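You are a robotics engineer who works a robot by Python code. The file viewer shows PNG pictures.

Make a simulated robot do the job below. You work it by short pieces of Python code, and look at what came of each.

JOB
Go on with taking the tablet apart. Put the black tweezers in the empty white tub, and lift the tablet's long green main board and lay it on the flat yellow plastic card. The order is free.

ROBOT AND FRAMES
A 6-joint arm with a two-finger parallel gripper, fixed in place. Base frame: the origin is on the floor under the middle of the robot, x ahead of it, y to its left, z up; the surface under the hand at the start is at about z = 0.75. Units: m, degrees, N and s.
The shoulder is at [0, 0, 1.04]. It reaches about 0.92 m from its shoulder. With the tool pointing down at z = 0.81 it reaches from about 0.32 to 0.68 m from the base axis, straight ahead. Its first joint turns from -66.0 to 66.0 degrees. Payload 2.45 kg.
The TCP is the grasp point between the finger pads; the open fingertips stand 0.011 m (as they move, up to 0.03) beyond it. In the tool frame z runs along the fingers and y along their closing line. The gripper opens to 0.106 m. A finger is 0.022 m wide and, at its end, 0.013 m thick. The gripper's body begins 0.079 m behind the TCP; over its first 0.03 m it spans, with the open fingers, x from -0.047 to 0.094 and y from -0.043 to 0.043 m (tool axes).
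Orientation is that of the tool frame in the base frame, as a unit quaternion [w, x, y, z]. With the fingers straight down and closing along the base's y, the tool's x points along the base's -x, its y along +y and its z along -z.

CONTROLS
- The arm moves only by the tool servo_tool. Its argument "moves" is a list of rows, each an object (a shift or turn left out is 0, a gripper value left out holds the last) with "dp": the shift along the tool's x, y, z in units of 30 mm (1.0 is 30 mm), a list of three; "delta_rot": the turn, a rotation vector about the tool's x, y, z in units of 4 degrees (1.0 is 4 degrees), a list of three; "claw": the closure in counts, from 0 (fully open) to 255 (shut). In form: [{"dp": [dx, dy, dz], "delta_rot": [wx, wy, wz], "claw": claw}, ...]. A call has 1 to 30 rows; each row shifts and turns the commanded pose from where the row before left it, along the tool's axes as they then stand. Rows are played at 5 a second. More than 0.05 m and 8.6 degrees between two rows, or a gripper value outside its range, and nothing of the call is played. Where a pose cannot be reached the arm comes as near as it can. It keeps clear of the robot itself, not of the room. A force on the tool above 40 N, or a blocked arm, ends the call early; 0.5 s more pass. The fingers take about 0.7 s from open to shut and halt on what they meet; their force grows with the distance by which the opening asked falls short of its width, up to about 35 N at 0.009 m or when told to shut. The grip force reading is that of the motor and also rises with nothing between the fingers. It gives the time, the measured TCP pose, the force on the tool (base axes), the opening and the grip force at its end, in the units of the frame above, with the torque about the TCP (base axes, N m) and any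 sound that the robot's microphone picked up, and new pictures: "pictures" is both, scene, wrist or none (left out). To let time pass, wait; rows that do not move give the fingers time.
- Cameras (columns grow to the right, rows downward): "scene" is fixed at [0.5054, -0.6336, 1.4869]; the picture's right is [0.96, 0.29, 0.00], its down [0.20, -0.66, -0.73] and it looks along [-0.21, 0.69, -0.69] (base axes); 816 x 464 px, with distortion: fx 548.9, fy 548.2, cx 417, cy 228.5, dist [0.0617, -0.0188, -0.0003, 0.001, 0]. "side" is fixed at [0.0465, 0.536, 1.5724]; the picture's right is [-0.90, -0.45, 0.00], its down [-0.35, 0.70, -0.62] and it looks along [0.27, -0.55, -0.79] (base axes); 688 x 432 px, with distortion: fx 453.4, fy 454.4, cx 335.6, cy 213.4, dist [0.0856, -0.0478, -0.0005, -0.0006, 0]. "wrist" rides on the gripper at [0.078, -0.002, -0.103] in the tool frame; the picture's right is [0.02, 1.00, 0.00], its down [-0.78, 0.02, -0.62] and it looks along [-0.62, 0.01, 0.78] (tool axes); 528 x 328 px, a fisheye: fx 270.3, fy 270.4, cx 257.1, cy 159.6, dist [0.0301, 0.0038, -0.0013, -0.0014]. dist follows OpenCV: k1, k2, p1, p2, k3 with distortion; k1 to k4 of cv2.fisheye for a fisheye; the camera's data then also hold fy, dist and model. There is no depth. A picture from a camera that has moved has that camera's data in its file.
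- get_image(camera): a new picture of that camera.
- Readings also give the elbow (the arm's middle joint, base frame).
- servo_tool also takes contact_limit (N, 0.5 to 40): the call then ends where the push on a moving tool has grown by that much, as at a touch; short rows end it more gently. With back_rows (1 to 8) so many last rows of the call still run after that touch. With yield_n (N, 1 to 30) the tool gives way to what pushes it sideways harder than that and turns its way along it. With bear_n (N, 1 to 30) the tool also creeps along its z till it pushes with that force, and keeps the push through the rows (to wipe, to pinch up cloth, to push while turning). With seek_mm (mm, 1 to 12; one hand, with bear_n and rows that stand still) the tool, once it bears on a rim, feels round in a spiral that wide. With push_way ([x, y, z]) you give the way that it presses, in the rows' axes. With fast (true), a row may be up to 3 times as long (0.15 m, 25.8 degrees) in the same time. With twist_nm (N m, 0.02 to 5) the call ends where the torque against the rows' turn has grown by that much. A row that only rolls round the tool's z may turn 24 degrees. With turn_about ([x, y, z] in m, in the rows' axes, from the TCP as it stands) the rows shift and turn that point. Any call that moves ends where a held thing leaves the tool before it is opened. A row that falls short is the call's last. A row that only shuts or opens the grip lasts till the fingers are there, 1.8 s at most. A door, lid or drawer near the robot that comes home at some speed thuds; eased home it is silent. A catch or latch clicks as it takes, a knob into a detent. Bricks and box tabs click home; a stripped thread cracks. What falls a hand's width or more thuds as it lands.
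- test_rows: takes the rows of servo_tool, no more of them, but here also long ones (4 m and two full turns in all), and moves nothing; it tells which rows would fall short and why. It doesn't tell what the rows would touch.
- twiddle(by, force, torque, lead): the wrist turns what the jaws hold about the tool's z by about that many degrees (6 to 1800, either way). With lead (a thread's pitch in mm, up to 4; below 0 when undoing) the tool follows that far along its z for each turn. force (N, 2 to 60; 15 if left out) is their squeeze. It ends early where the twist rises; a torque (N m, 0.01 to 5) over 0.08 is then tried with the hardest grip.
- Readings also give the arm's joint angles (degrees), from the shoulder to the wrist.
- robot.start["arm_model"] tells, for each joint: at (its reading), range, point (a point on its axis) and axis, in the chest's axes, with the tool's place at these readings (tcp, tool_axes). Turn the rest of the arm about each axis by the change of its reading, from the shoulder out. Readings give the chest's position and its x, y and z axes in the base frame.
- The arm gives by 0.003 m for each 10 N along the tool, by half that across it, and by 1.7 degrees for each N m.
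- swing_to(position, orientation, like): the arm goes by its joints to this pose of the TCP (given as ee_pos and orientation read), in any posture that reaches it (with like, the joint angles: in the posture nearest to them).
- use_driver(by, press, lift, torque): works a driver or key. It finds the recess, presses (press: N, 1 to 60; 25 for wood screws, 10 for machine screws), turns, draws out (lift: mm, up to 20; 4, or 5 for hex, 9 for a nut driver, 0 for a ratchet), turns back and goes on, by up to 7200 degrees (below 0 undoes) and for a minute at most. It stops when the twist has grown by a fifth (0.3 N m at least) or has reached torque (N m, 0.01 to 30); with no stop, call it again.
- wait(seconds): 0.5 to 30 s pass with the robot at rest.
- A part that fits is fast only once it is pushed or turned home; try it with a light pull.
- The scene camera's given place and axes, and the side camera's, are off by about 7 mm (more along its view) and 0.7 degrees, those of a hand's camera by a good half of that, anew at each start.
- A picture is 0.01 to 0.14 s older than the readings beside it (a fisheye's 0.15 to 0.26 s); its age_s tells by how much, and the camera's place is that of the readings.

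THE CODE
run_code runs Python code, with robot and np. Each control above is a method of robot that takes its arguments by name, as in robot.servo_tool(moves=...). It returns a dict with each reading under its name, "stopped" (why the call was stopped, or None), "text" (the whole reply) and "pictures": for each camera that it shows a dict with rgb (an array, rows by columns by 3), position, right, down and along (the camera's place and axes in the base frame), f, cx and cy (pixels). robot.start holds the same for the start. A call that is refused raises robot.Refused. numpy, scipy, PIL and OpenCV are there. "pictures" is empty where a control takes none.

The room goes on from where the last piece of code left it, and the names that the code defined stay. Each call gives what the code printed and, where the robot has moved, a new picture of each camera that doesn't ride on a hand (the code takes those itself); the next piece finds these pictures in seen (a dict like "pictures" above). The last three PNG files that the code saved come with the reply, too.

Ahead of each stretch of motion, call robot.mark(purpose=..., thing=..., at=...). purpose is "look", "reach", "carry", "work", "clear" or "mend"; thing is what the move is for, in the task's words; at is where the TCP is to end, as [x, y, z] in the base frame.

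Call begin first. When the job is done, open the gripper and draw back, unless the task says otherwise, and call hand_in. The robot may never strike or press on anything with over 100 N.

Request:
begin()

```text
The code runs in /workdir/runs/start0.
time: 0.0
ee_pos: [0.3492, 0.0209, 1.0635]
orientation: [0.002, 0.0, 1.0, -0.002]
wrist_force: [0.1, -0.8, 0.2]
ft_torque: [-0.01, -0.04, 0.0]
finger_gap: 0.106
gripper_force: 0.0
joint angles: [-3.3, -5.9, 0.0, 102.2, -0.1, 89.9, 3.4]
elbow: [-0.033, -0.0027, 1.3501]
chest position: [0.0003, -0.0001, 1.0396]
chest axes: [[1.0, 0.0, 0.0], [0.0, 1.0, 0.0], [0.0, 0.0, 1.0]]
at 0 s; pictures: scene, side
```

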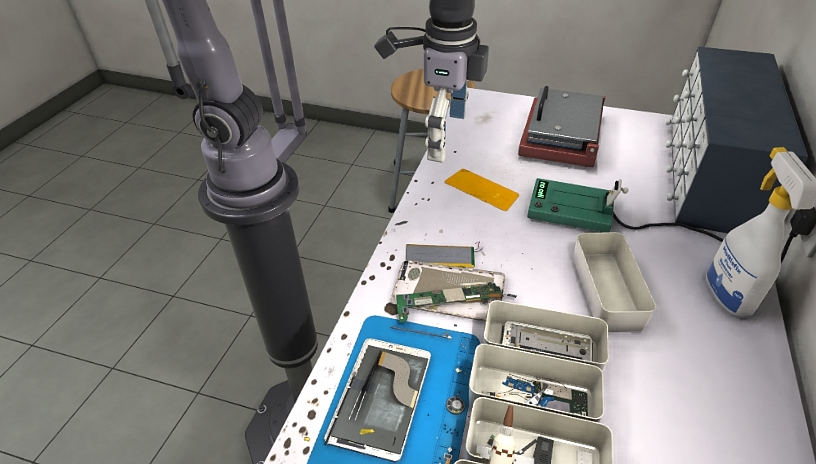

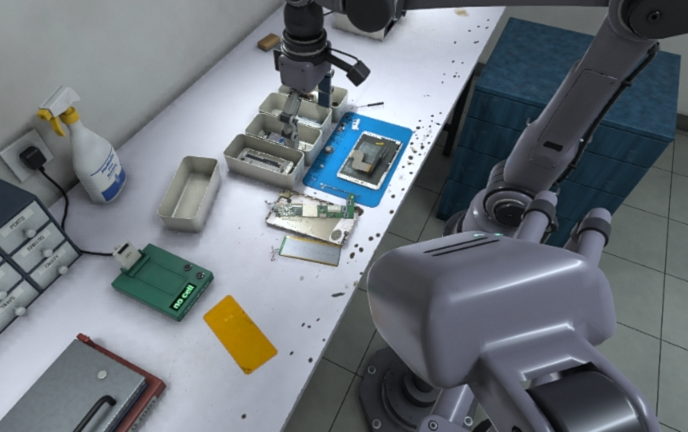

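```python
import cv2, numpy as np
from PIL import Image
print(robot.start.keys())
print(robot.start['arm_model'])
print(seen.keys() if 'seen' in globals() else None)
P={}
for c in ['scene','side','wrist']:
    r=robot.get_image(camera=c)
    P[c]=r['pictures'][c]
    print(c,{k:v for k,v in P[c].items() if k!='rgb'})
def crop(img,x0,y0,x1,y1,s,name):
    a=cv2.resize(img[y0:y1,x0:x1],None,fx=s,fy=s,interpolation=cv2.INTER_CUBIC)
    Image.fromarray(a).save(name)
crop(P['scene']['rgb'],300,220,540,464,5,'a.png')
crop(P['side']['rgb'],240,90,440,280,6,'b.png')
crop(P['wrist']['rgb'],0,0,528,328,2.5,'c.png')
```

```text
dict_keys(['stopped', 'text', 'time', 'ee_pos', 'orientation', 'wrist_force', 'ft_torque', 'finger_gap', 'gripper_force', 'joint angles', 'elbow', 'chest position', 'chest axes', 'pictures', 'arm_model'])
{'at': [-3.32, -5.9, 0.0, 102.21, -0.06, 89.89, 3.35], 'range': [[-64.0, 64.0], [-52.0, 84.0], [0.0, 0.0], [28.0, 167.0], [-164.0, 164.0], [-115.0, 115.0], [-172.0, 172.0]], 'point': [[0.0, 0.0, -0.115], [0.0, 0.0, 0.0], [-0.0096, -0.0006, 0.0931], [-0.032, -0.0019, 0.3103], [0.249, 0.0144, 0.2494], [0.3488, 0.0202, 0.2494], [0.3489, 0.0202, 0.1854]], 'axis': [[0.0, 0.0, -1.0], [0.0, 0.0, 0.0], [0.0, 0.0, 0.0], [0.0, 0.0, 0.0], [0.9983, 0.0579, 0.0], [-0.0579, 0.9983, -0.001], [0.0019, -0.0009, -1.0]], 'slides': [False, False, False, False, False, False, False], 'tcp': [0.3492, 0.02, 0.0234], 'tool_axes': [[-1.0, 0.0006, -0.0019], [0.0006, 1.0, -0.0009], [0.0019, -0.0009, -1.0]]}
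dict_keys(['scene', 'side'])
scene {'position': array([ 0.5054, -0.6336,  1.4869]), 'right': array([0.9573, 0.2891, 0.    ]), 'down': array([ 0.1989, -0.6586, -0.7258]), 'along': array([-0.2098,  0.6948, -0.6879]), 'f': 548.9, 'cx': 417.0, 'cy': 228.5, 'fy': 548.2, 'dist': array([ 0.0617, -0.0188, -0.0003,  0.001 ,  0.    ]), 'model': 'radial', 'age_s': 0.08}
side {'position': array([0.0465, 0.536 , 1.5724]), 'right': array([-0.8951, -0.446 ,  0.    ]), 'down': array([-0.3512,  0.7049, -0.6162]), 'along': array([ 0.2748, -0.5516, -0.7876]), 'f': 453.4, 'cx': 335.6, 'cy': 213.4, 'fy': 454.4, 'dist': array([ 0.0856, -0.0478, -0.0005, -0.0006,  0.    ]), 'model': 'radial', 'age_s': 0.056}
wrist {'position': array([0.2722, 0.0168, 1.1656]), 'right': array([-0.0207,  0.9998, -0.0011]), 'down': array([0.7827, 0.0169, 0.6221]), 'along': array([ 0.622 ,  0.012 , -0.7829]), 'f': 270.3, 'cx': 257.1, 'cy': 159.6, 'fy': 270.4, 'dist': array([ 0.0301,  0.0038, -0.0013, -0.0014]), 'model': 'fisheye', 'age_s': 0.188}
at 0 s; pictures: a.png, b.png, c.png
```

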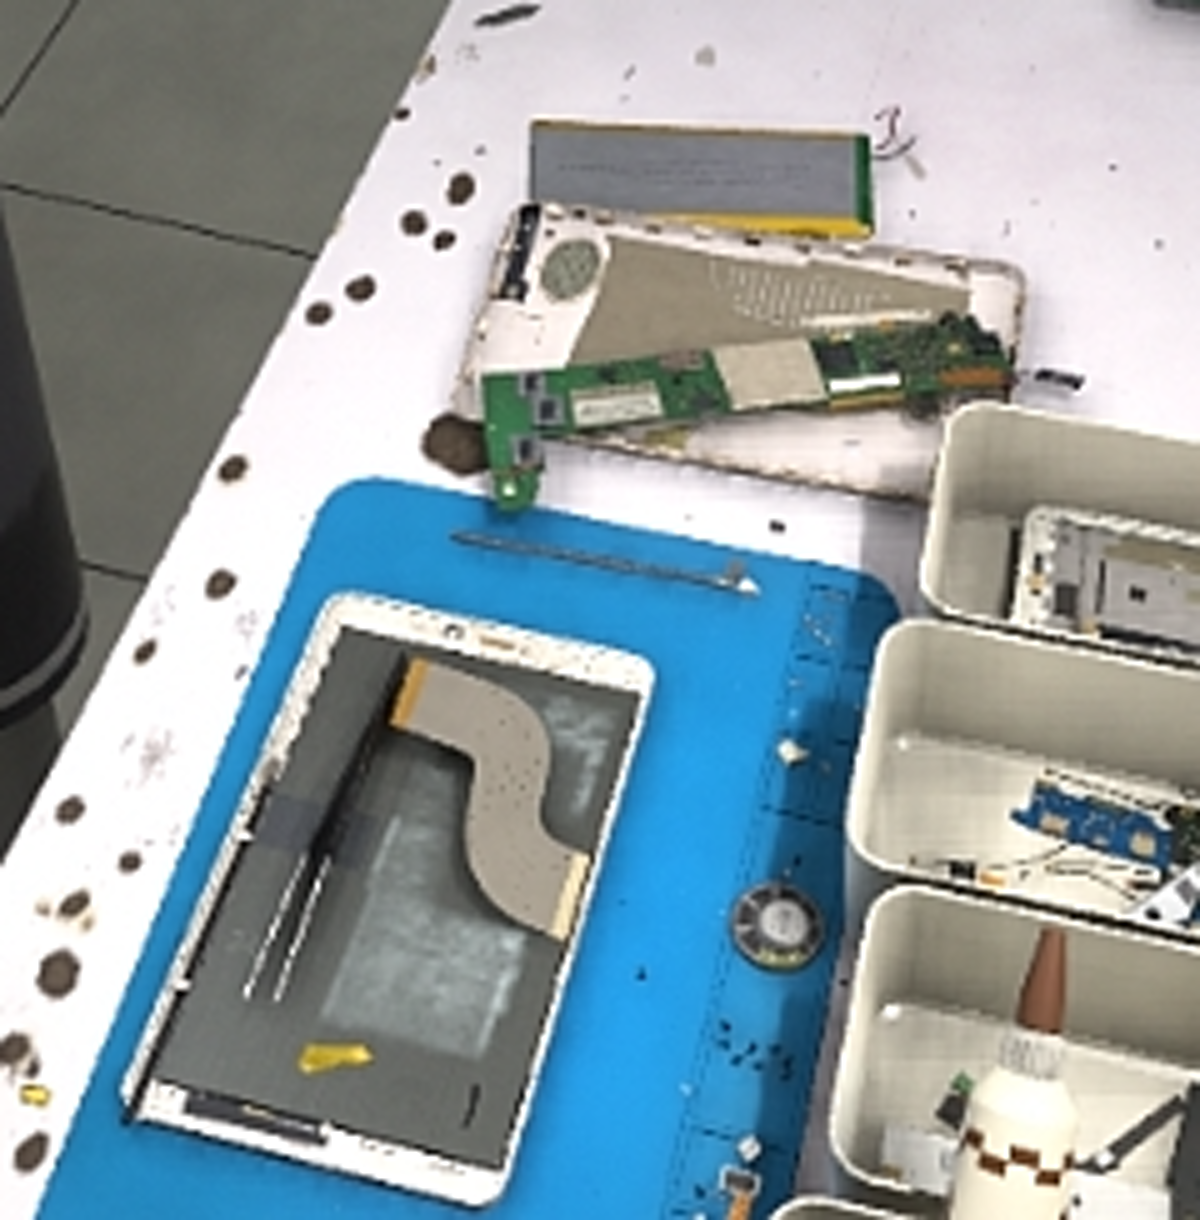

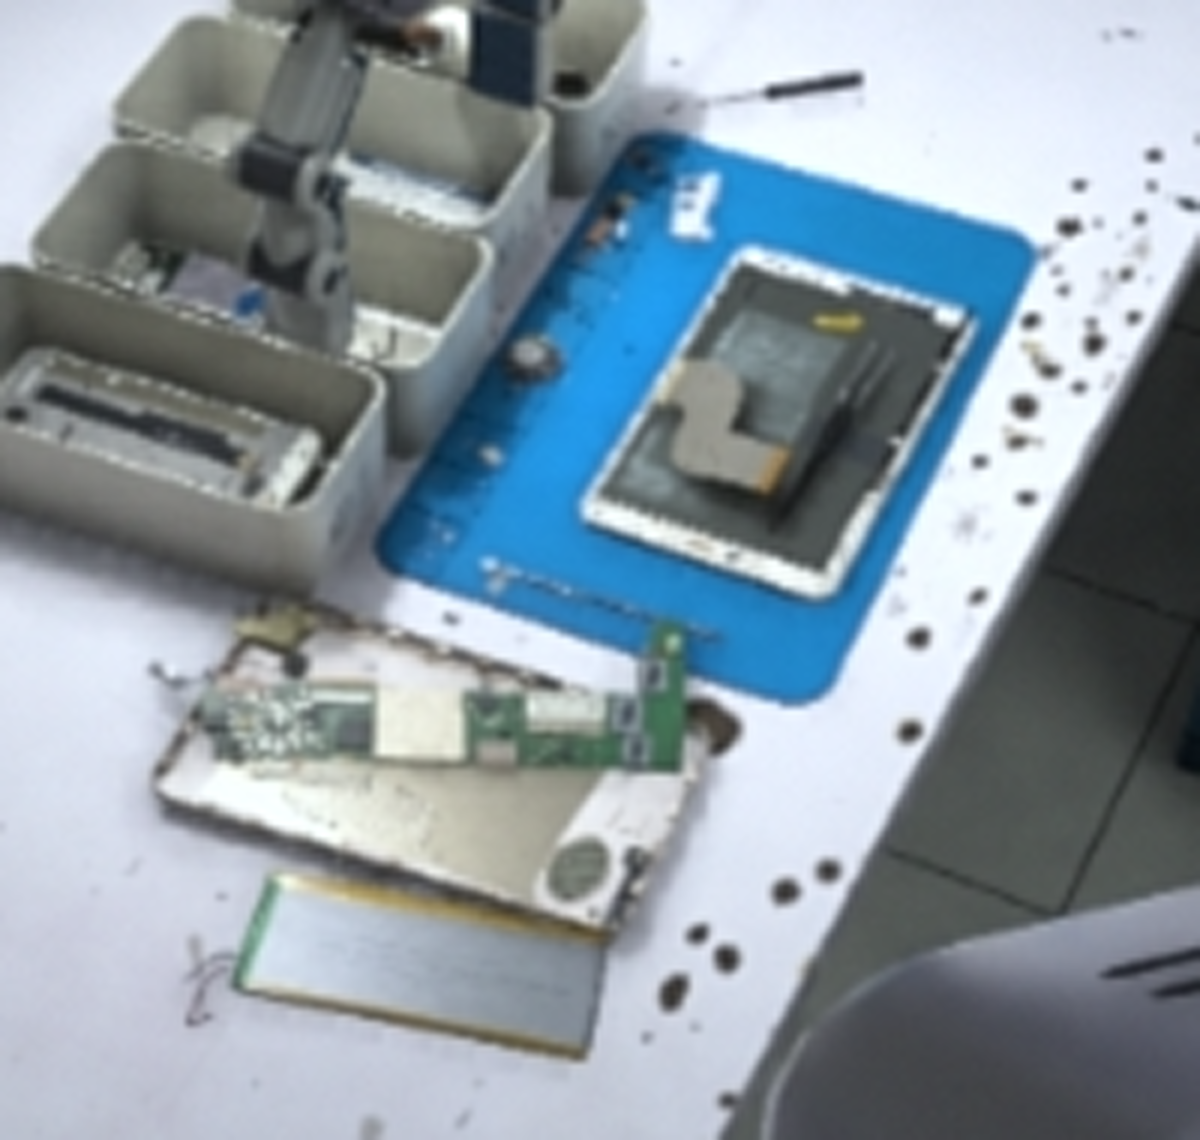

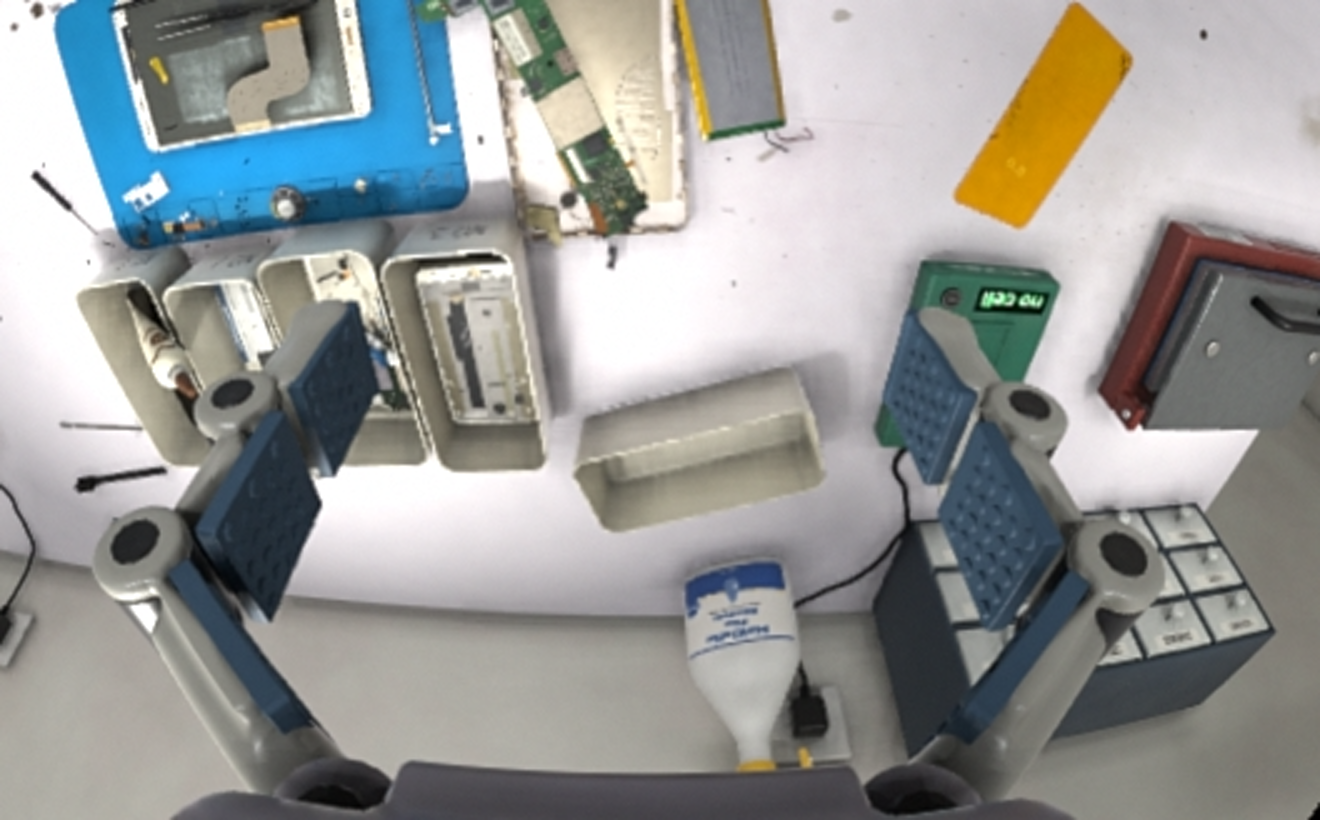

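```python
from scipy.spatial.transform import Rotation as Rot
def camR(p): 
    R=np.array([p['right'],p['down'],p['along']],float)
    u,s,vt=np.linalg.svd(R); return u@vt
def K(p): return np.array([[p['f'],0,p['cx']],[0,p.get('fy',p['f']),p['cy']],[0,0,1.]])
def proj(p,X):
    X=np.atleast_2d(np.array(X,float))
    Xc=(X-p['position'])@camR(p).T
    if p['model']=='fisheye':
        r=np.hypot(Xc[:,0],Xc[:,1]); th=np.arctan2(r,Xc[:,2]); k=p['dist']
        td=th*(1+k[0]*th**2+k[1]*th**4+k[2]*th**6+k[3]*th**8)
        s=td/np.maximum(r,1e-12)
        return np.c_[p['f']*Xc[:,0]*s+p['cx'],p['fy']*Xc[:,1]*s+p['cy']]
    x=Xc[:,0]/Xc[:,2];y=Xc[:,1]/Xc[:,2];k1,k2,p1,p2,k3=p['dist'];r2=x*x+y*y
    d=1+k1*r2+k2*r2**2+k3*r2**3
    xd=x*d+2*p1*x*y+p2*(r2+2*x*x);yd=y*d+p1*(r2+2*y*y)+2*p2*x*y
    return np.c_[p['f']*xd+p['cx'],p['fy']*yd+p['cy']]
def ray(p,uv):
    uv=np.array(uv,float).reshape(-1,1,2)
    if p['model']=='fisheye':
        n=cv2.fisheye.undistortPoints(uv,K(p),np.array(p['dist'],float)).reshape(-1,2)
    else:
        n=cv2.undistortPoints(uv,K(p),np.array(p['dist'],float)).reshape(-1,2)
    d=np.c_[n,np.ones(len(n))]@camR(p)
    return d/np.linalg.norm(d,axis=1,keepdims=True)
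def onz(p,uv,z):
    d=ray(p,uv); t=(z-p['position'][2])/d[:,2]
    return p['position']+d*t[:,None]
def tri(obs):
    A=np.zeros((3,3));b=np.zeros(3)
    for p,uv in obs:
        d=ray(p,uv)[0];M=np.eye(3)-np.outer(d,d);A+=M;b+=M@p['position']
    X=np.linalg.solve(A,b)
    return X,[np.round(proj(p,X)[0]-uv,1) for p,uv in obs]
def ortho(p,x0,x1,y0,y1,z,res=0.0005,grid=0.02,name=None):
    # picture: right = -y, up = +x
    xs=np.arange(x1,x0,-res);ys=np.arange(y1,y0,-res)
    XX,YY=np.meshgrid(xs,ys,indexing='ij')
    uv=proj(p,np.c_[XX.ravel(),YY.ravel(),np.full(XX.size,z)]).astype(np.float32)
    im=cv2.remap(p['rgb'],uv[:,0].reshape(XX.shape),uv[:,1].reshape(XX.shape),cv2.INTER_CUBIC).copy()
    if grid:
        ov=im.copy()
        for x in np.arange(np.ceil(x0/grid)*grid,x1,grid):
            r=int(round((x1-x)/res));cv2.line(ov,(0,r),(im.shape[1],r),(255,0,0),1);cv2.putText(im,'%.2f'%x,(2,r-2),0,0.4,(255,0,255),1);cv2.putText(ov,'%.2f'%x,(2,r-2),0,0.4,(255,0,255),1)
        for y in np.arange(np.ceil(y0/grid)*grid,y1,grid):
            c=int(round((y1-y)/res));cv2.line(ov,(c,0),(c,im.shape[0]),(255,0,0),1);cv2.putText(im,'%.2f'%y,(c+2,12),0,0.35,(255,0,255),1);cv2.putText(ov,'%.2f'%y,(c+2,12),0,0.35,(255,0,255),1)
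        im=cv2.addWeighted(im,0.75,ov,0.25,0)
    if name: Image.fromarray(im).save(name)
    return im
def avg(cam,n=6):
    ps=[robot.get_image(camera=cam)['pictures'][cam] for _ in range(n)]
    p=dict(ps[-1]);p['rgb']=np.mean([q['rgb'].astype(float) for q in ps],0).round().astype(np.uint8);return p
P0={c:avg(c) for c in ['scene','side','wrist']}
for c,n in zip(['scene','side','wrist'],'abc'):
    ortho(P0[c],0.22,0.74,-0.40,0.36,0.75,res=0.0006,grid=0.04,name=n+'.png')
```

```text
at 0 s; pictures: a.png, b.png, c.png
```

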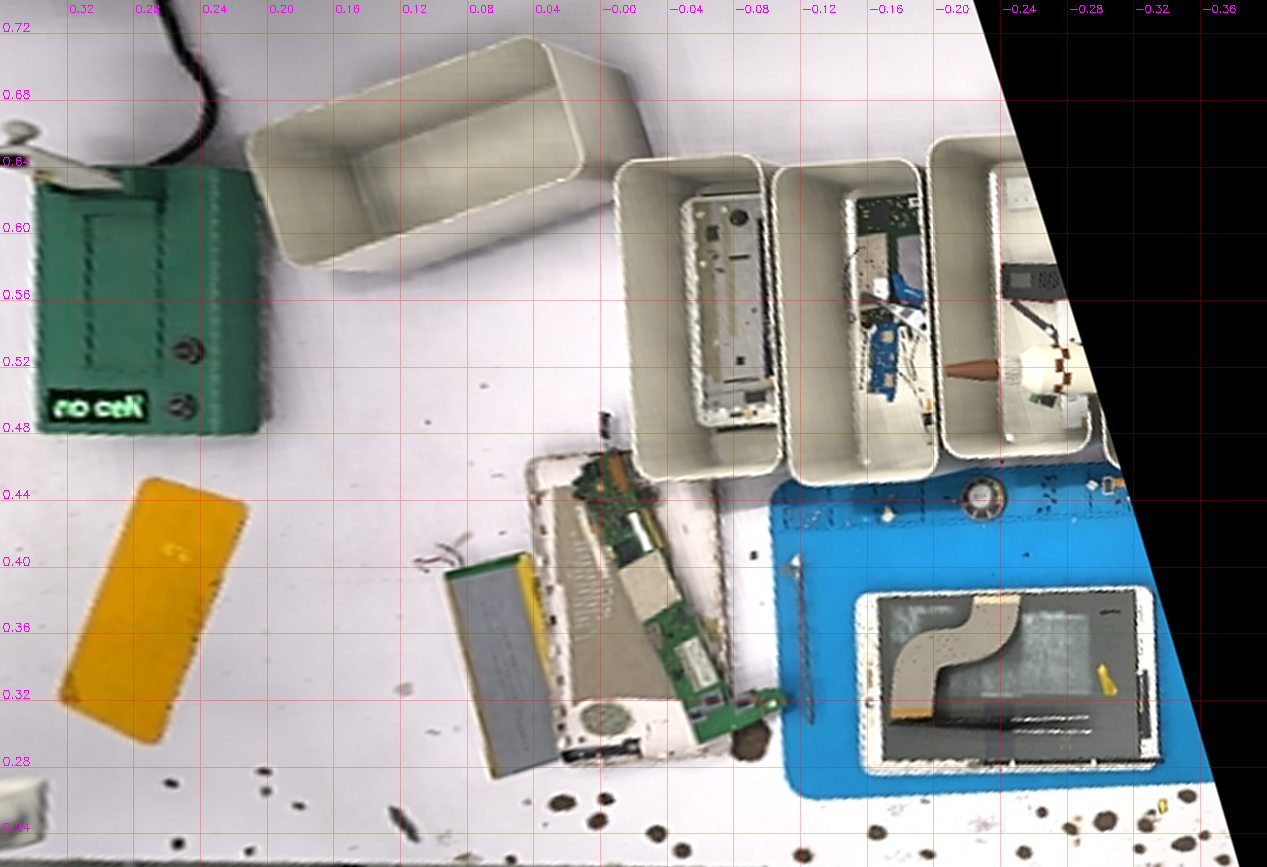

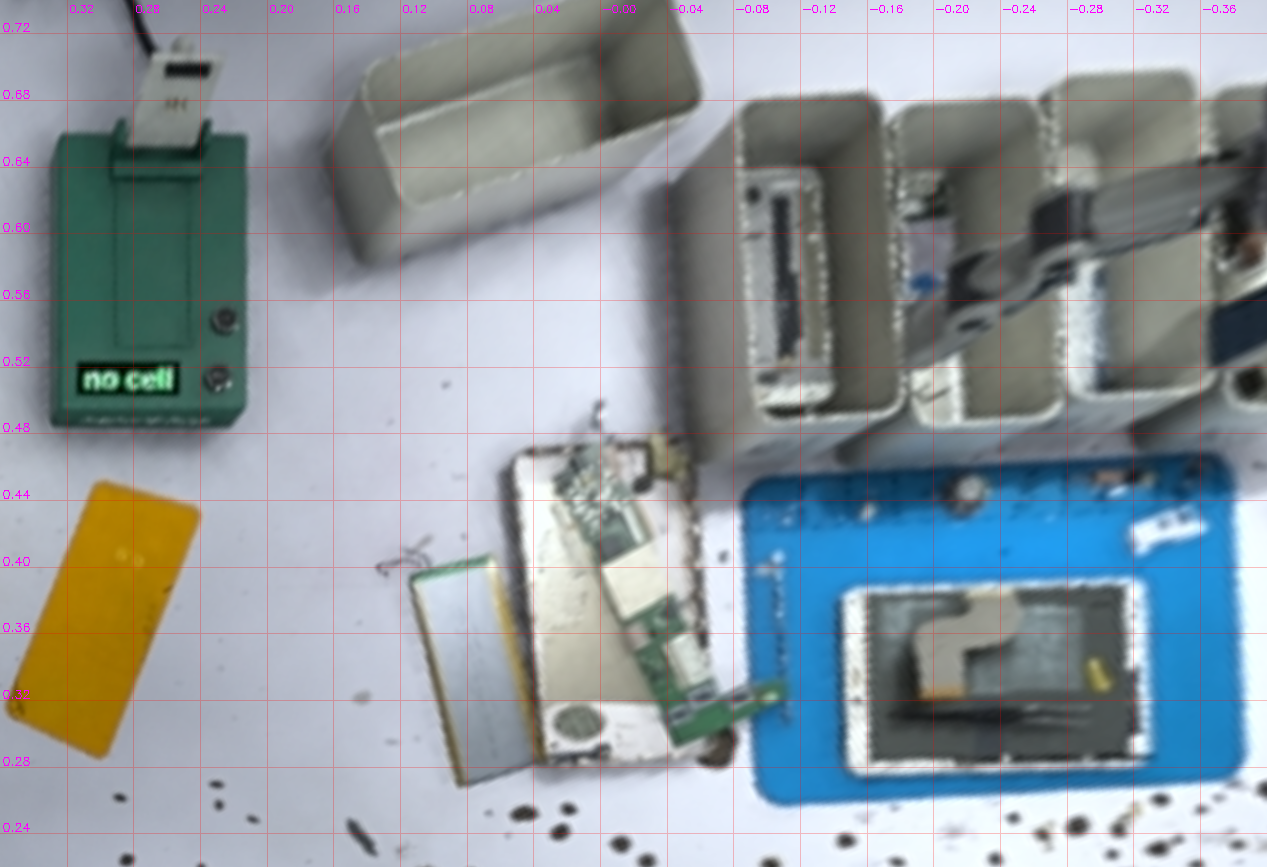

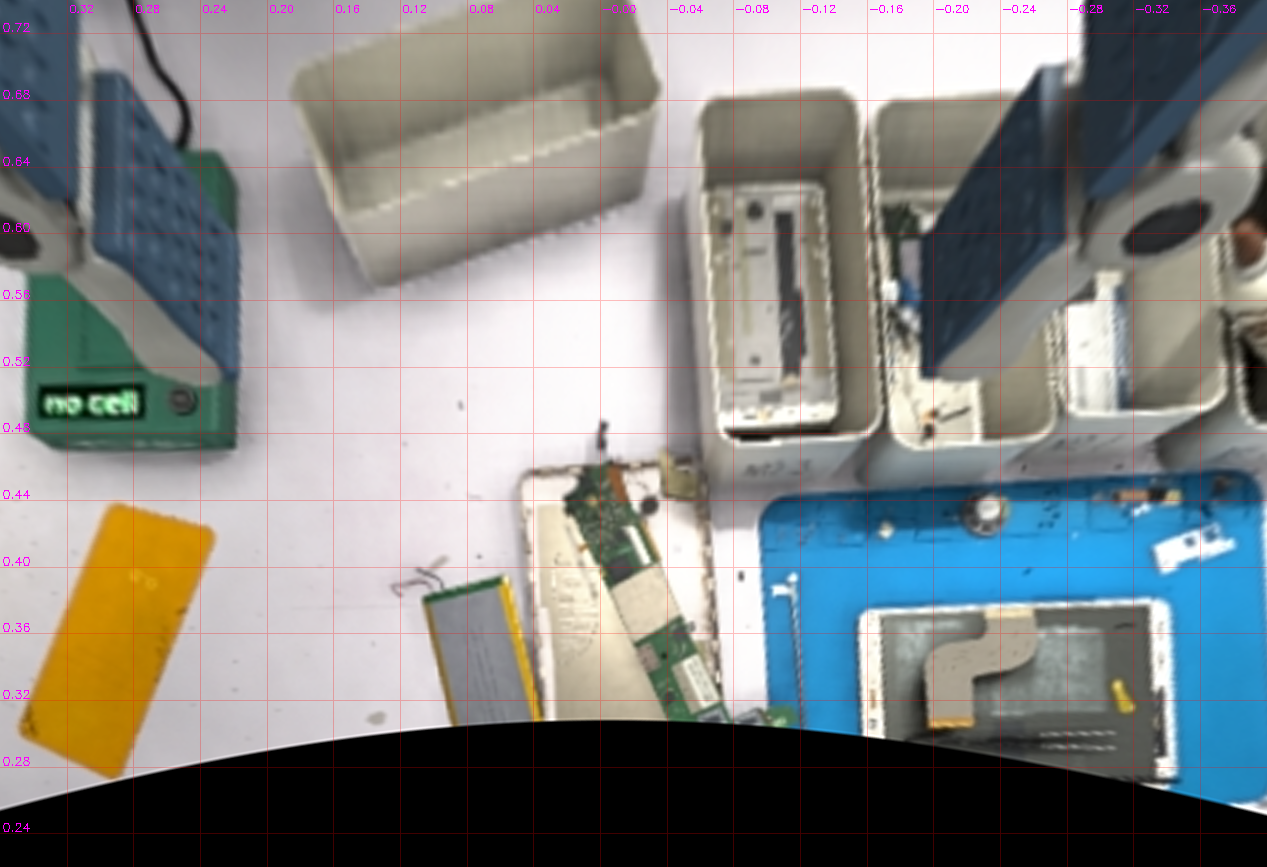

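```python
from scipy.optimize import least_squares
def o2uv(c,pt,x1=0.74,y1=0.36,res=0.0006,z=0.75):
    return proj(P0[c],[x1-pt[1]*res,y1-pt[0]*res,z])[0]
F=[ # scene, side, wrist, height over table (None free)
((148,478),(100,481),(110,503),0.001),((247,507),(201,512),(214,530),0.001),((158,743),(105,758),(118,779),0.001),((60,700),(6,714),(19,733),0.001),
((404,689),(362,697),(376,718),0),((754,555),(723,556),(741,576),0.0005),((1002,555),(1004,552),(1027,571),0.003),((484,386),(446,384),(460,405),0),
((563,803),(524,813),None,0),((606,799),(569,809),None,0),((598,821),(561,832),None,0),((657,833),(620,844),None,0),((264,771),(216,784),None,0),
((170,783),(120,797),None,0),((877,832),(846,840),None,0),((1106,821),(1077,826),None,0),((1187,796),(1160,799),None,0),((403,823),(360,837),None,0),
((1107,680),(1099,675),(1122,697),None),((888,514),(868,511),(885,530),None),((186,351),(225,320),None,None),((181,406),(218,379),(181,400),None),
((912,714),(942,693),(950,722),None),((996,600),(990,594),(1009,613),None),((649,586),(634,578),(647,602),None),
]
cams=['scene','side','wrist']
OBS=[[(c,o2uv(c,f[i])) for i,c in enumerate(cams) if f[i] is not None] for f in F]
def adj(p,d):
    q=dict(p);R=Rot.from_rotvec(d[3:6]).as_matrix();Rc=camR(p)@R.T
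    q['right'],q['down'],q['along']=Rc;q['position']=np.array(p['position'])+d[:3];return q
X0=np.array([tri([(P0[c],uv) for c,uv in o])[0] for o in OBS])
print(X0.round(4))
def res(v):
    C={c:adj(P0[c],v[6*i:6*i+6]) for i,c in enumerate(cams)};zt=v[18];X=v[19:].reshape(-1,3);r=[]
    for i,c in enumerate(cams):
        s=0.55 if c=='wrist' else 1
        r+=list(v[6*i:6*i+3]/(0.005*s))+list(v[6*i+3:6*i+6]/(np.radians(0.5)*s))
    for o,x,f in zip(OBS,X,F):
        for c,uv in o: r+=list((proj(C[c],x)[0]-uv)/0.5)
        if f[3] is not None: r.append((x[2]-zt-f[3])/0.0005)
    return np.array(r)
s=least_squares(res,np.r_[np.zeros(18),0.75,X0.ravel()],x_scale=0.01)
v=s.x;print(s.cost,v[:18].reshape(3,6).round(4),v[18]);print(v[19:].reshape(-1,3).round(4))
cov=np.linalg.inv(s.jac.T@s.jac);print(np.sqrt(np.diag(cov))[18:25])
C0={c:adj(P0[c],v[6*i:6*i+6]) for i,c in enumerate(cams)};D0={c:v[6*i:6*i+6] for i,c in enumerate(cams)}
ZT=v[18]
for c,n in zip(cams,'abc'):
    ortho(C0[c],0.24,0.50,-0.36,0.08,ZT+0.008,res=0.00033,grid=0.02,name=n+'.png')
```

```text
[[ 0.451   0.2985  0.7348]
 [ 0.4336  0.2361  0.734 ]
 [ 0.2834  0.2941  0.7335]
 [ 0.3106  0.3547  0.7338]
 [ 0.3197  0.137   0.7345]
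 [ 0.405  -0.0846  0.7381]
 [ 0.4038 -0.2456  0.754 ]
 [ 0.5102  0.0859  0.7352]
 [ 0.2546  0.0361  0.735 ]
 [ 0.257   0.0091  0.7357]
 [ 0.2433  0.014   0.7355]
 [ 0.236  -0.0221  0.7355]
 [ 0.2731  0.2231  0.7317]
 [ 0.2654  0.2818  0.731 ]
 [ 0.2377 -0.1582  0.738 ]
 [ 0.2454 -0.2981  0.7391]
 [ 0.2613 -0.3477  0.7401]
 [ 0.241   0.1357  0.7332]
 [ 0.3296 -0.305   0.7513]
 [ 0.4307 -0.1698  0.7435]
 [ 0.5326  0.2309  0.7675]
 [ 0.4965  0.2382  0.7662]
 [ 0.3135 -0.1966  0.7651]
 [ 0.3786 -0.239   0.7508]
 [ 0.3877 -0.0258  0.7449]]
52.53692735005344 [[-0.0014 -0.0018  0.0027  0.0165  0.0138  0.0065]
 [ 0.0017 -0.0056  0.0019 -0.0035  0.0147 -0.0019]
 [-0.0001  0.0023 -0.0014  0.0089  0.0019 -0.0005]] 0.7572676249504224
[[ 0.4348  0.2943  0.7583]
 [ 0.4178  0.2335  0.7581]
 [ 0.2721  0.2905  0.7581]
 [ 0.2986  0.3495  0.7582]
 [ 0.3077  0.1379  0.7573]
 [ 0.3909 -0.0771  0.7574]
 [ 0.3922 -0.2358  0.7618]
 [ 0.4922  0.0882  0.757 ]
 [ 0.2391  0.0402  0.7572]
 [ 0.2417  0.0135  0.7572]
 [ 0.2281  0.0184  0.7572]
 [ 0.2211 -0.0175  0.7571]
 [ 0.2565  0.2245  0.7573]
 [ 0.2488  0.2819  0.7575]
 [ 0.2234 -0.1527  0.7571]
 [ 0.2318 -0.2924  0.757 ]
 [ 0.2477 -0.3417  0.757 ]
 [ 0.2254  0.1386  0.7573]
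 [ 0.3188 -0.2955  0.7617]
 [ 0.4169 -0.1607  0.7582]
 [ 0.5118  0.2319  0.7886]
 [ 0.4791  0.2357  0.7878]
 [ 0.3026 -0.1877  0.7785]
 [ 0.3666 -0.2293  0.7634]
 [ 0.3738 -0.0202  0.7646]]
[0.00378149 0.00305835 0.00312813 0.00380704 0.0029542  0.00292136
 0.00380505]
at 0 s; pictures: a.png, b.png, c.png
```

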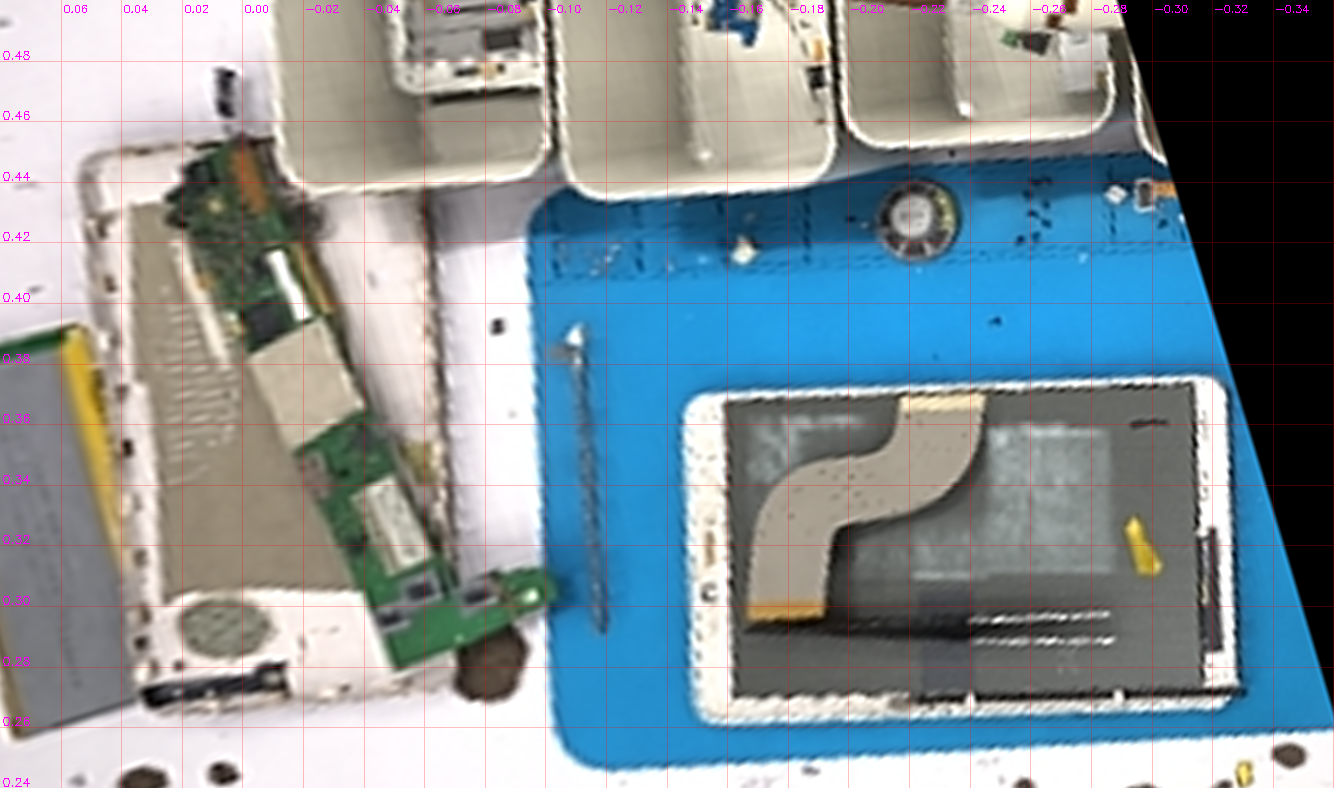

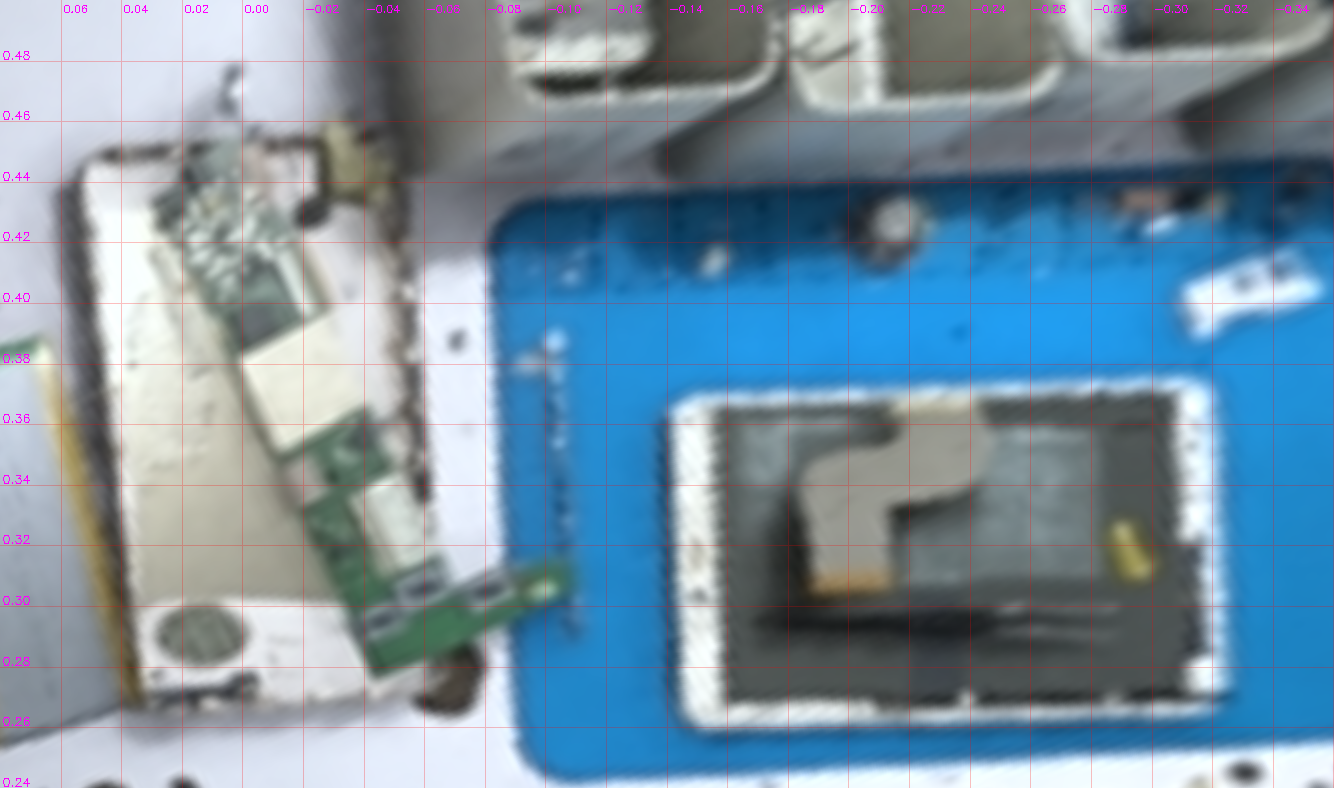

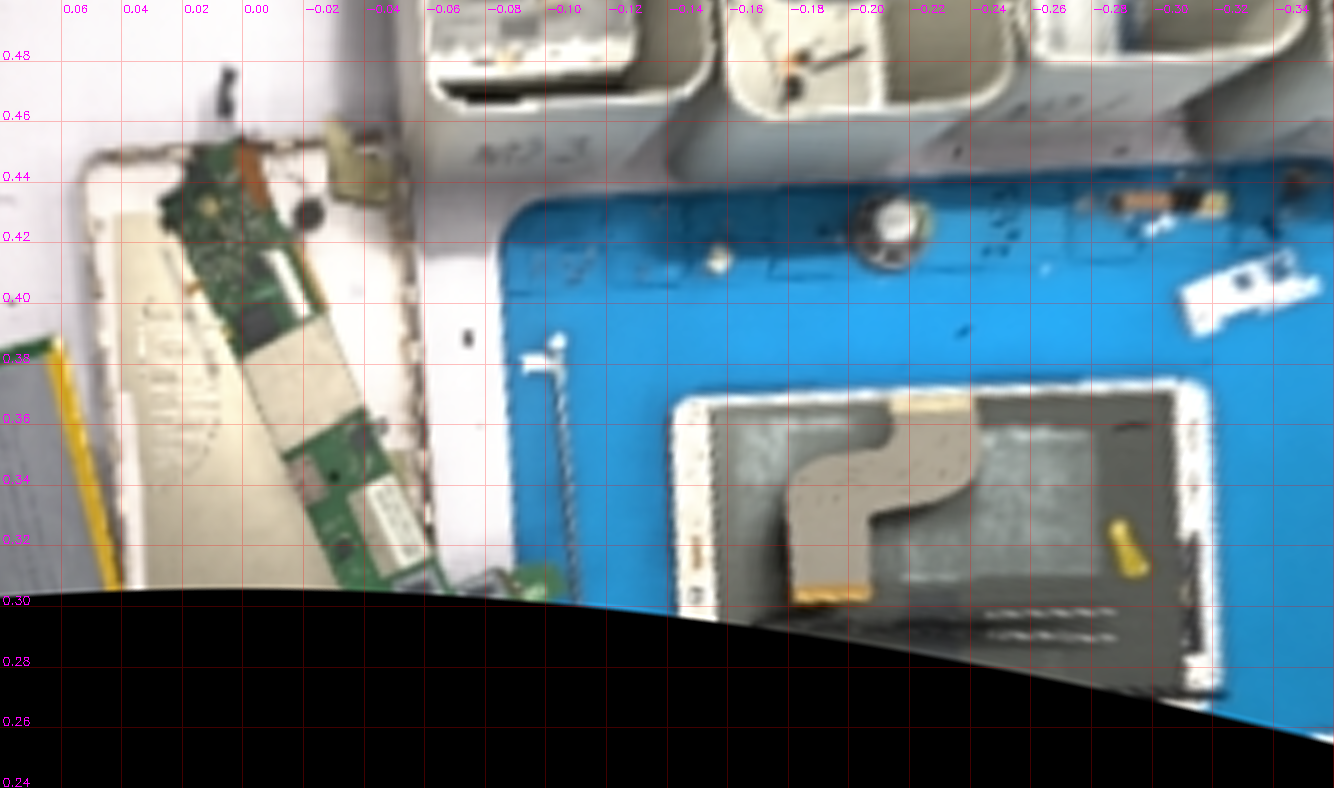

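```python
def q2R(q): return Rot.from_quat([q[1],q[2],q[3],q[0]])
RD=Rot.from_matrix(np.diag([-1.,1,-1]))
def yawR(a): return Rot.from_euler('z',a,degrees=True)*RD
last=robot.start
def pose(): return np.array(last['ee_pos'],float),q2R(last['orientation'])
def rows_from(poses,claws=None,start=None):
    p,R=start or pose();rows=[]
    for i,(p2,R2) in enumerate(poses):
        r={'dp':[float(x) for x in R.inv().apply(np.array(p2)-p)/0.03],'delta_rot':[float(x) for x in (R.inv()*R2).as_rotvec(degrees=True)/4]}
        if claws is not None and claws[i] is not None: r['claw']=int(round(claws[i]))
        rows.append(r);p,R=np.array(p2),R2
    return rows
def ease(n,a=0.25):
    t=(np.arange(n)+0.5)/n;w=np.minimum(1,np.minimum(t,1-t)/a);return np.cumsum(w)/w.sum()
def bez(ctrl,s):
    from math import comb
    ctrl=np.array(ctrl,float);m=len(ctrl)-1;t=np.linspace(0,1,400)
    B=sum(comb(m,k)*(t**k*(1-t)**(m-k))[:,None]*ctrl[k] for k in range(m+1))
    L=np.r_[0,np.cumsum(np.linalg.norm(np.diff(B,axis=0),axis=1))]
    if L[-1]<1e-9: return np.repeat(B[:1],len(s),0)
    L/=L[-1]
    return np.c_[[np.interp(s,L,B[:,k]) for k in range(3)]].T
def path(ctrl,R2,n,rs=(0,1),start=None):
    p,R=start or pose();s=ease(n);pts=bez([p]+list(ctrl),s);rv=(R2*R.inv()).as_rotvec()
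    u=np.clip((s-rs[0])/(rs[1]-rs[0]),0,1)
    return [(pts[i],Rot.from_rotvec(rv*u[i])*R) for i in range(n)]
def show(r):
    R=q2R(r['orientation']);M=R.as_matrix()
    print('t',r['time'],'pos',r['ee_pos'],'yaw %.1f'%np.degrees(np.arctan2(-M[1,0],-M[0,0])),'zaxis',M[:,2].round(3),'F',r['wrist_force'],'T',r['ft_torque'],'gap',r['finger_gap'],'gf',r['gripper_force'],'stop',r['stopped'])
def go(rows,**kw):
    global last
    last=robot.servo_tool(moves=rows,**kw);show(last);return last
def chk(rows): print('max step',max(np.linalg.norm(r['dp']) for r in rows)*0.03,max(np.linalg.norm(r['delta_rot']) for r in rows)*4)
T=[([0.294,-0.225,0.86],yawR(-90)),([0.294,-0.225,0.785],yawR(-90)),([0.294,-0.225,0.9],yawR(-90)),([0.63,0.08,0.9],yawR(-70)),([0.63,0.08,0.785],yawR(-70)),([0.63,0.08,0.9],yawR(-70)),([0.37,-0.02,0.86],yawR(25)),([0.37,-0.02,0.78],yawR(25)),([0.355,0.29,0.78],yawR(-22))]
print(robot.test_rows(moves=rows_from(T))['text'])
for c,n in zip(cams,'abc'):
    ortho(C0[c],0.52,0.86,-0.10,0.30,ZT+0.06,res=0.0004,grid=0.02,name=n+'.png')
```

```text
every row is in reach
at 0 s; pictures: scene, side, a.png, b.png, c.png
```

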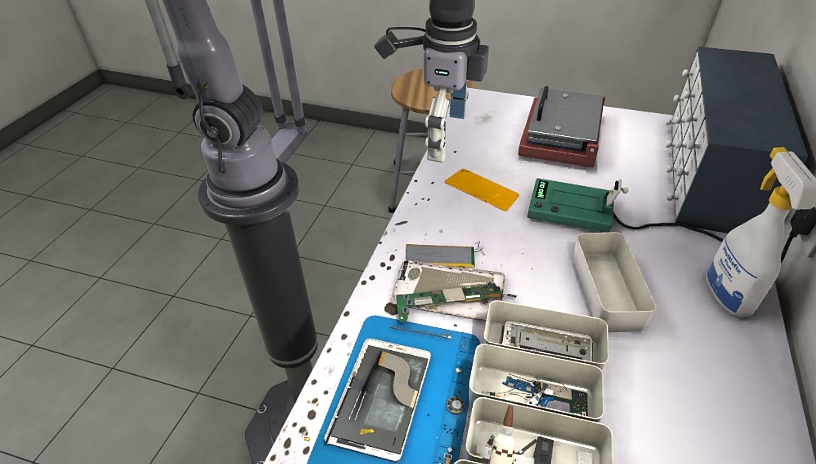

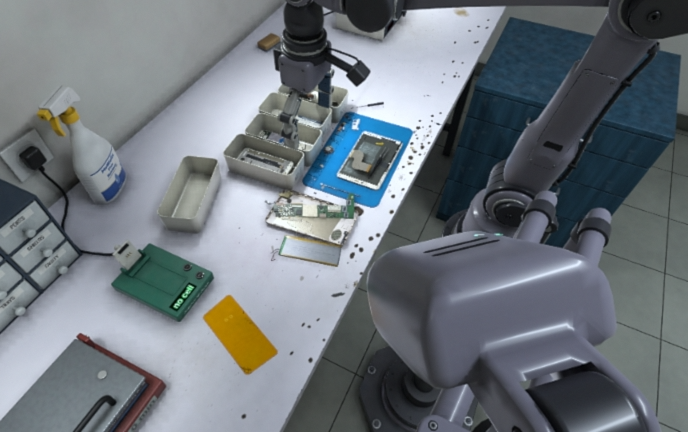

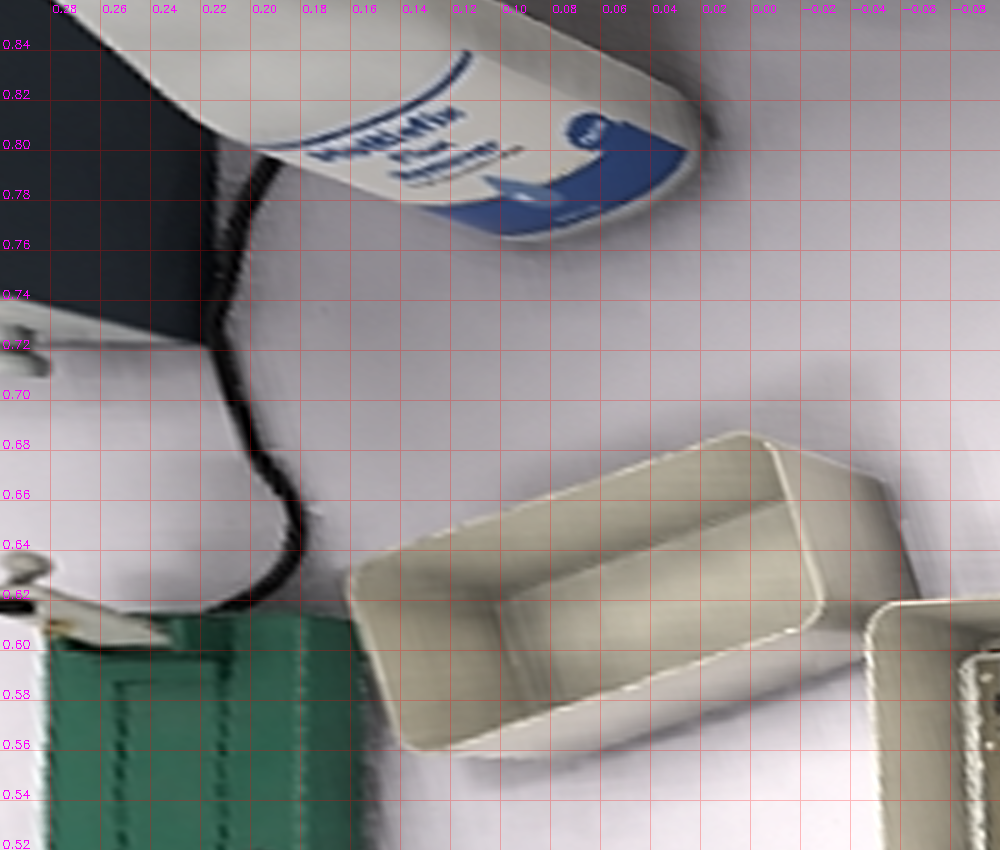

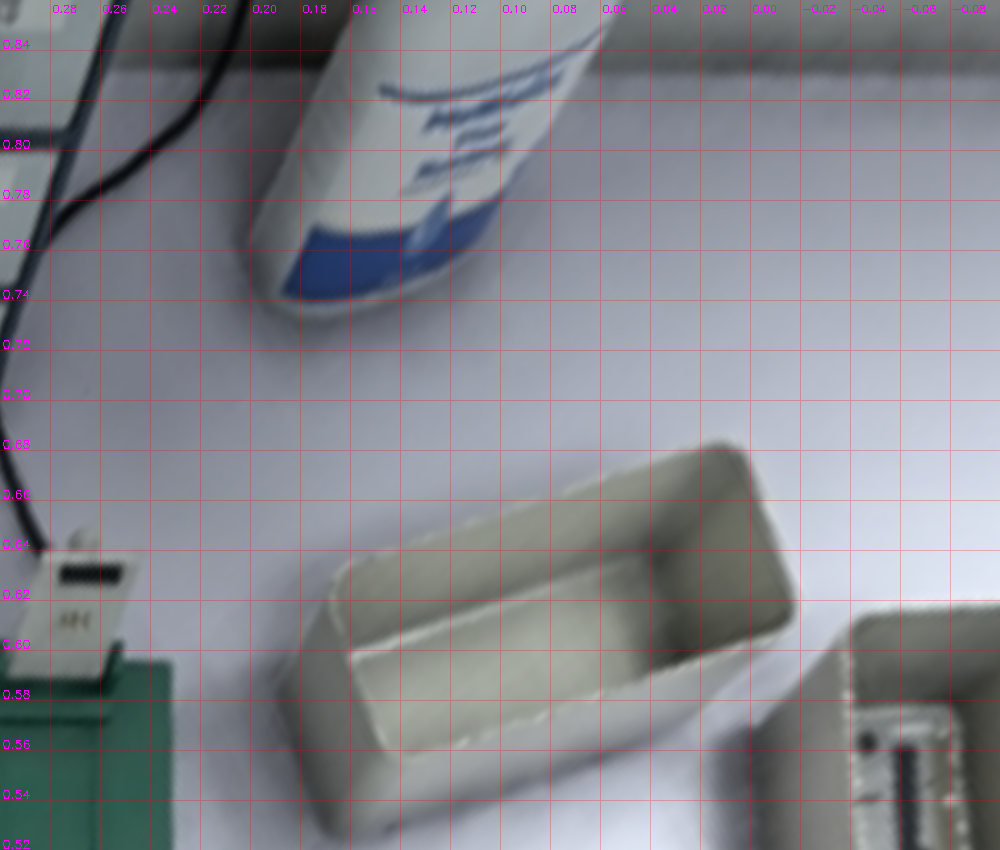

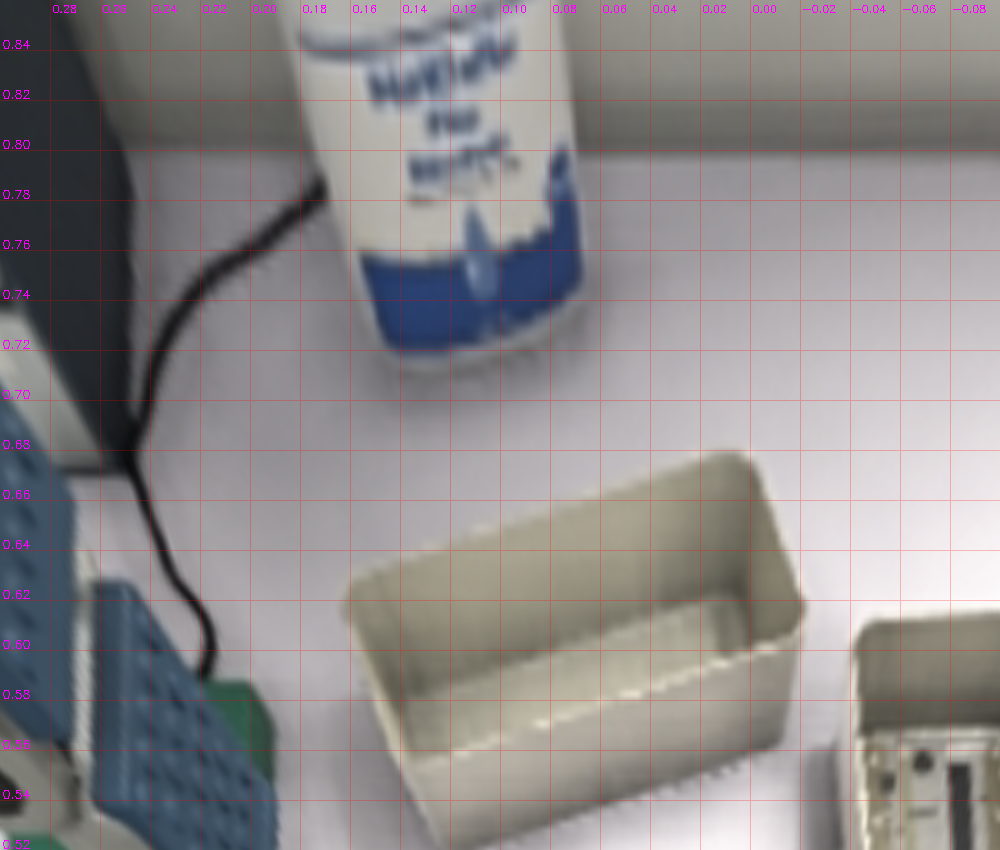

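```python
robot.mark(purpose='reach',thing='black tweezers',at=[0.294,-0.225,0.787])
n=17
ps=path([[0.33,-0.13,1.0],[0.294,-0.225,0.95],[0.294,-0.225,0.855]],yawR(-90),n,rs=(0,0.9))
rows=rows_from(ps,claws=np.linspace(0,190,n));chk(rows)
print(max(np.linalg.norm(r['delta_rot']) for r in rows)*4<8.6)
if max(np.linalg.norm(r['delta_rot']) for r in rows)*4<8.6:
    go(rows)
    W1=avg('wrist',4);L1=last
    crop(W1['rgb'],0,0,528,328,2.5,'c.png')
    print(W1['position'],last['joint angles'])
```

```text
max step 0.027132399763275757 7.834141280920012
True
t 3.8 pos [0.2929, -0.2261, 0.856] yaw -90.2 zaxis [-0.004  0.001 -1.   ] F [0.9, -0.8, -0.4] T [0.0, 0.0, 0.01] gap 0.0262 gf 0.1 stop None
[ 0.2935 -0.15    0.9589] [37.4, 23.0, 0.0, 148.7, -0.2, 90.3, 52.8]
at 4 s; pictures: scene, side, c.png
```

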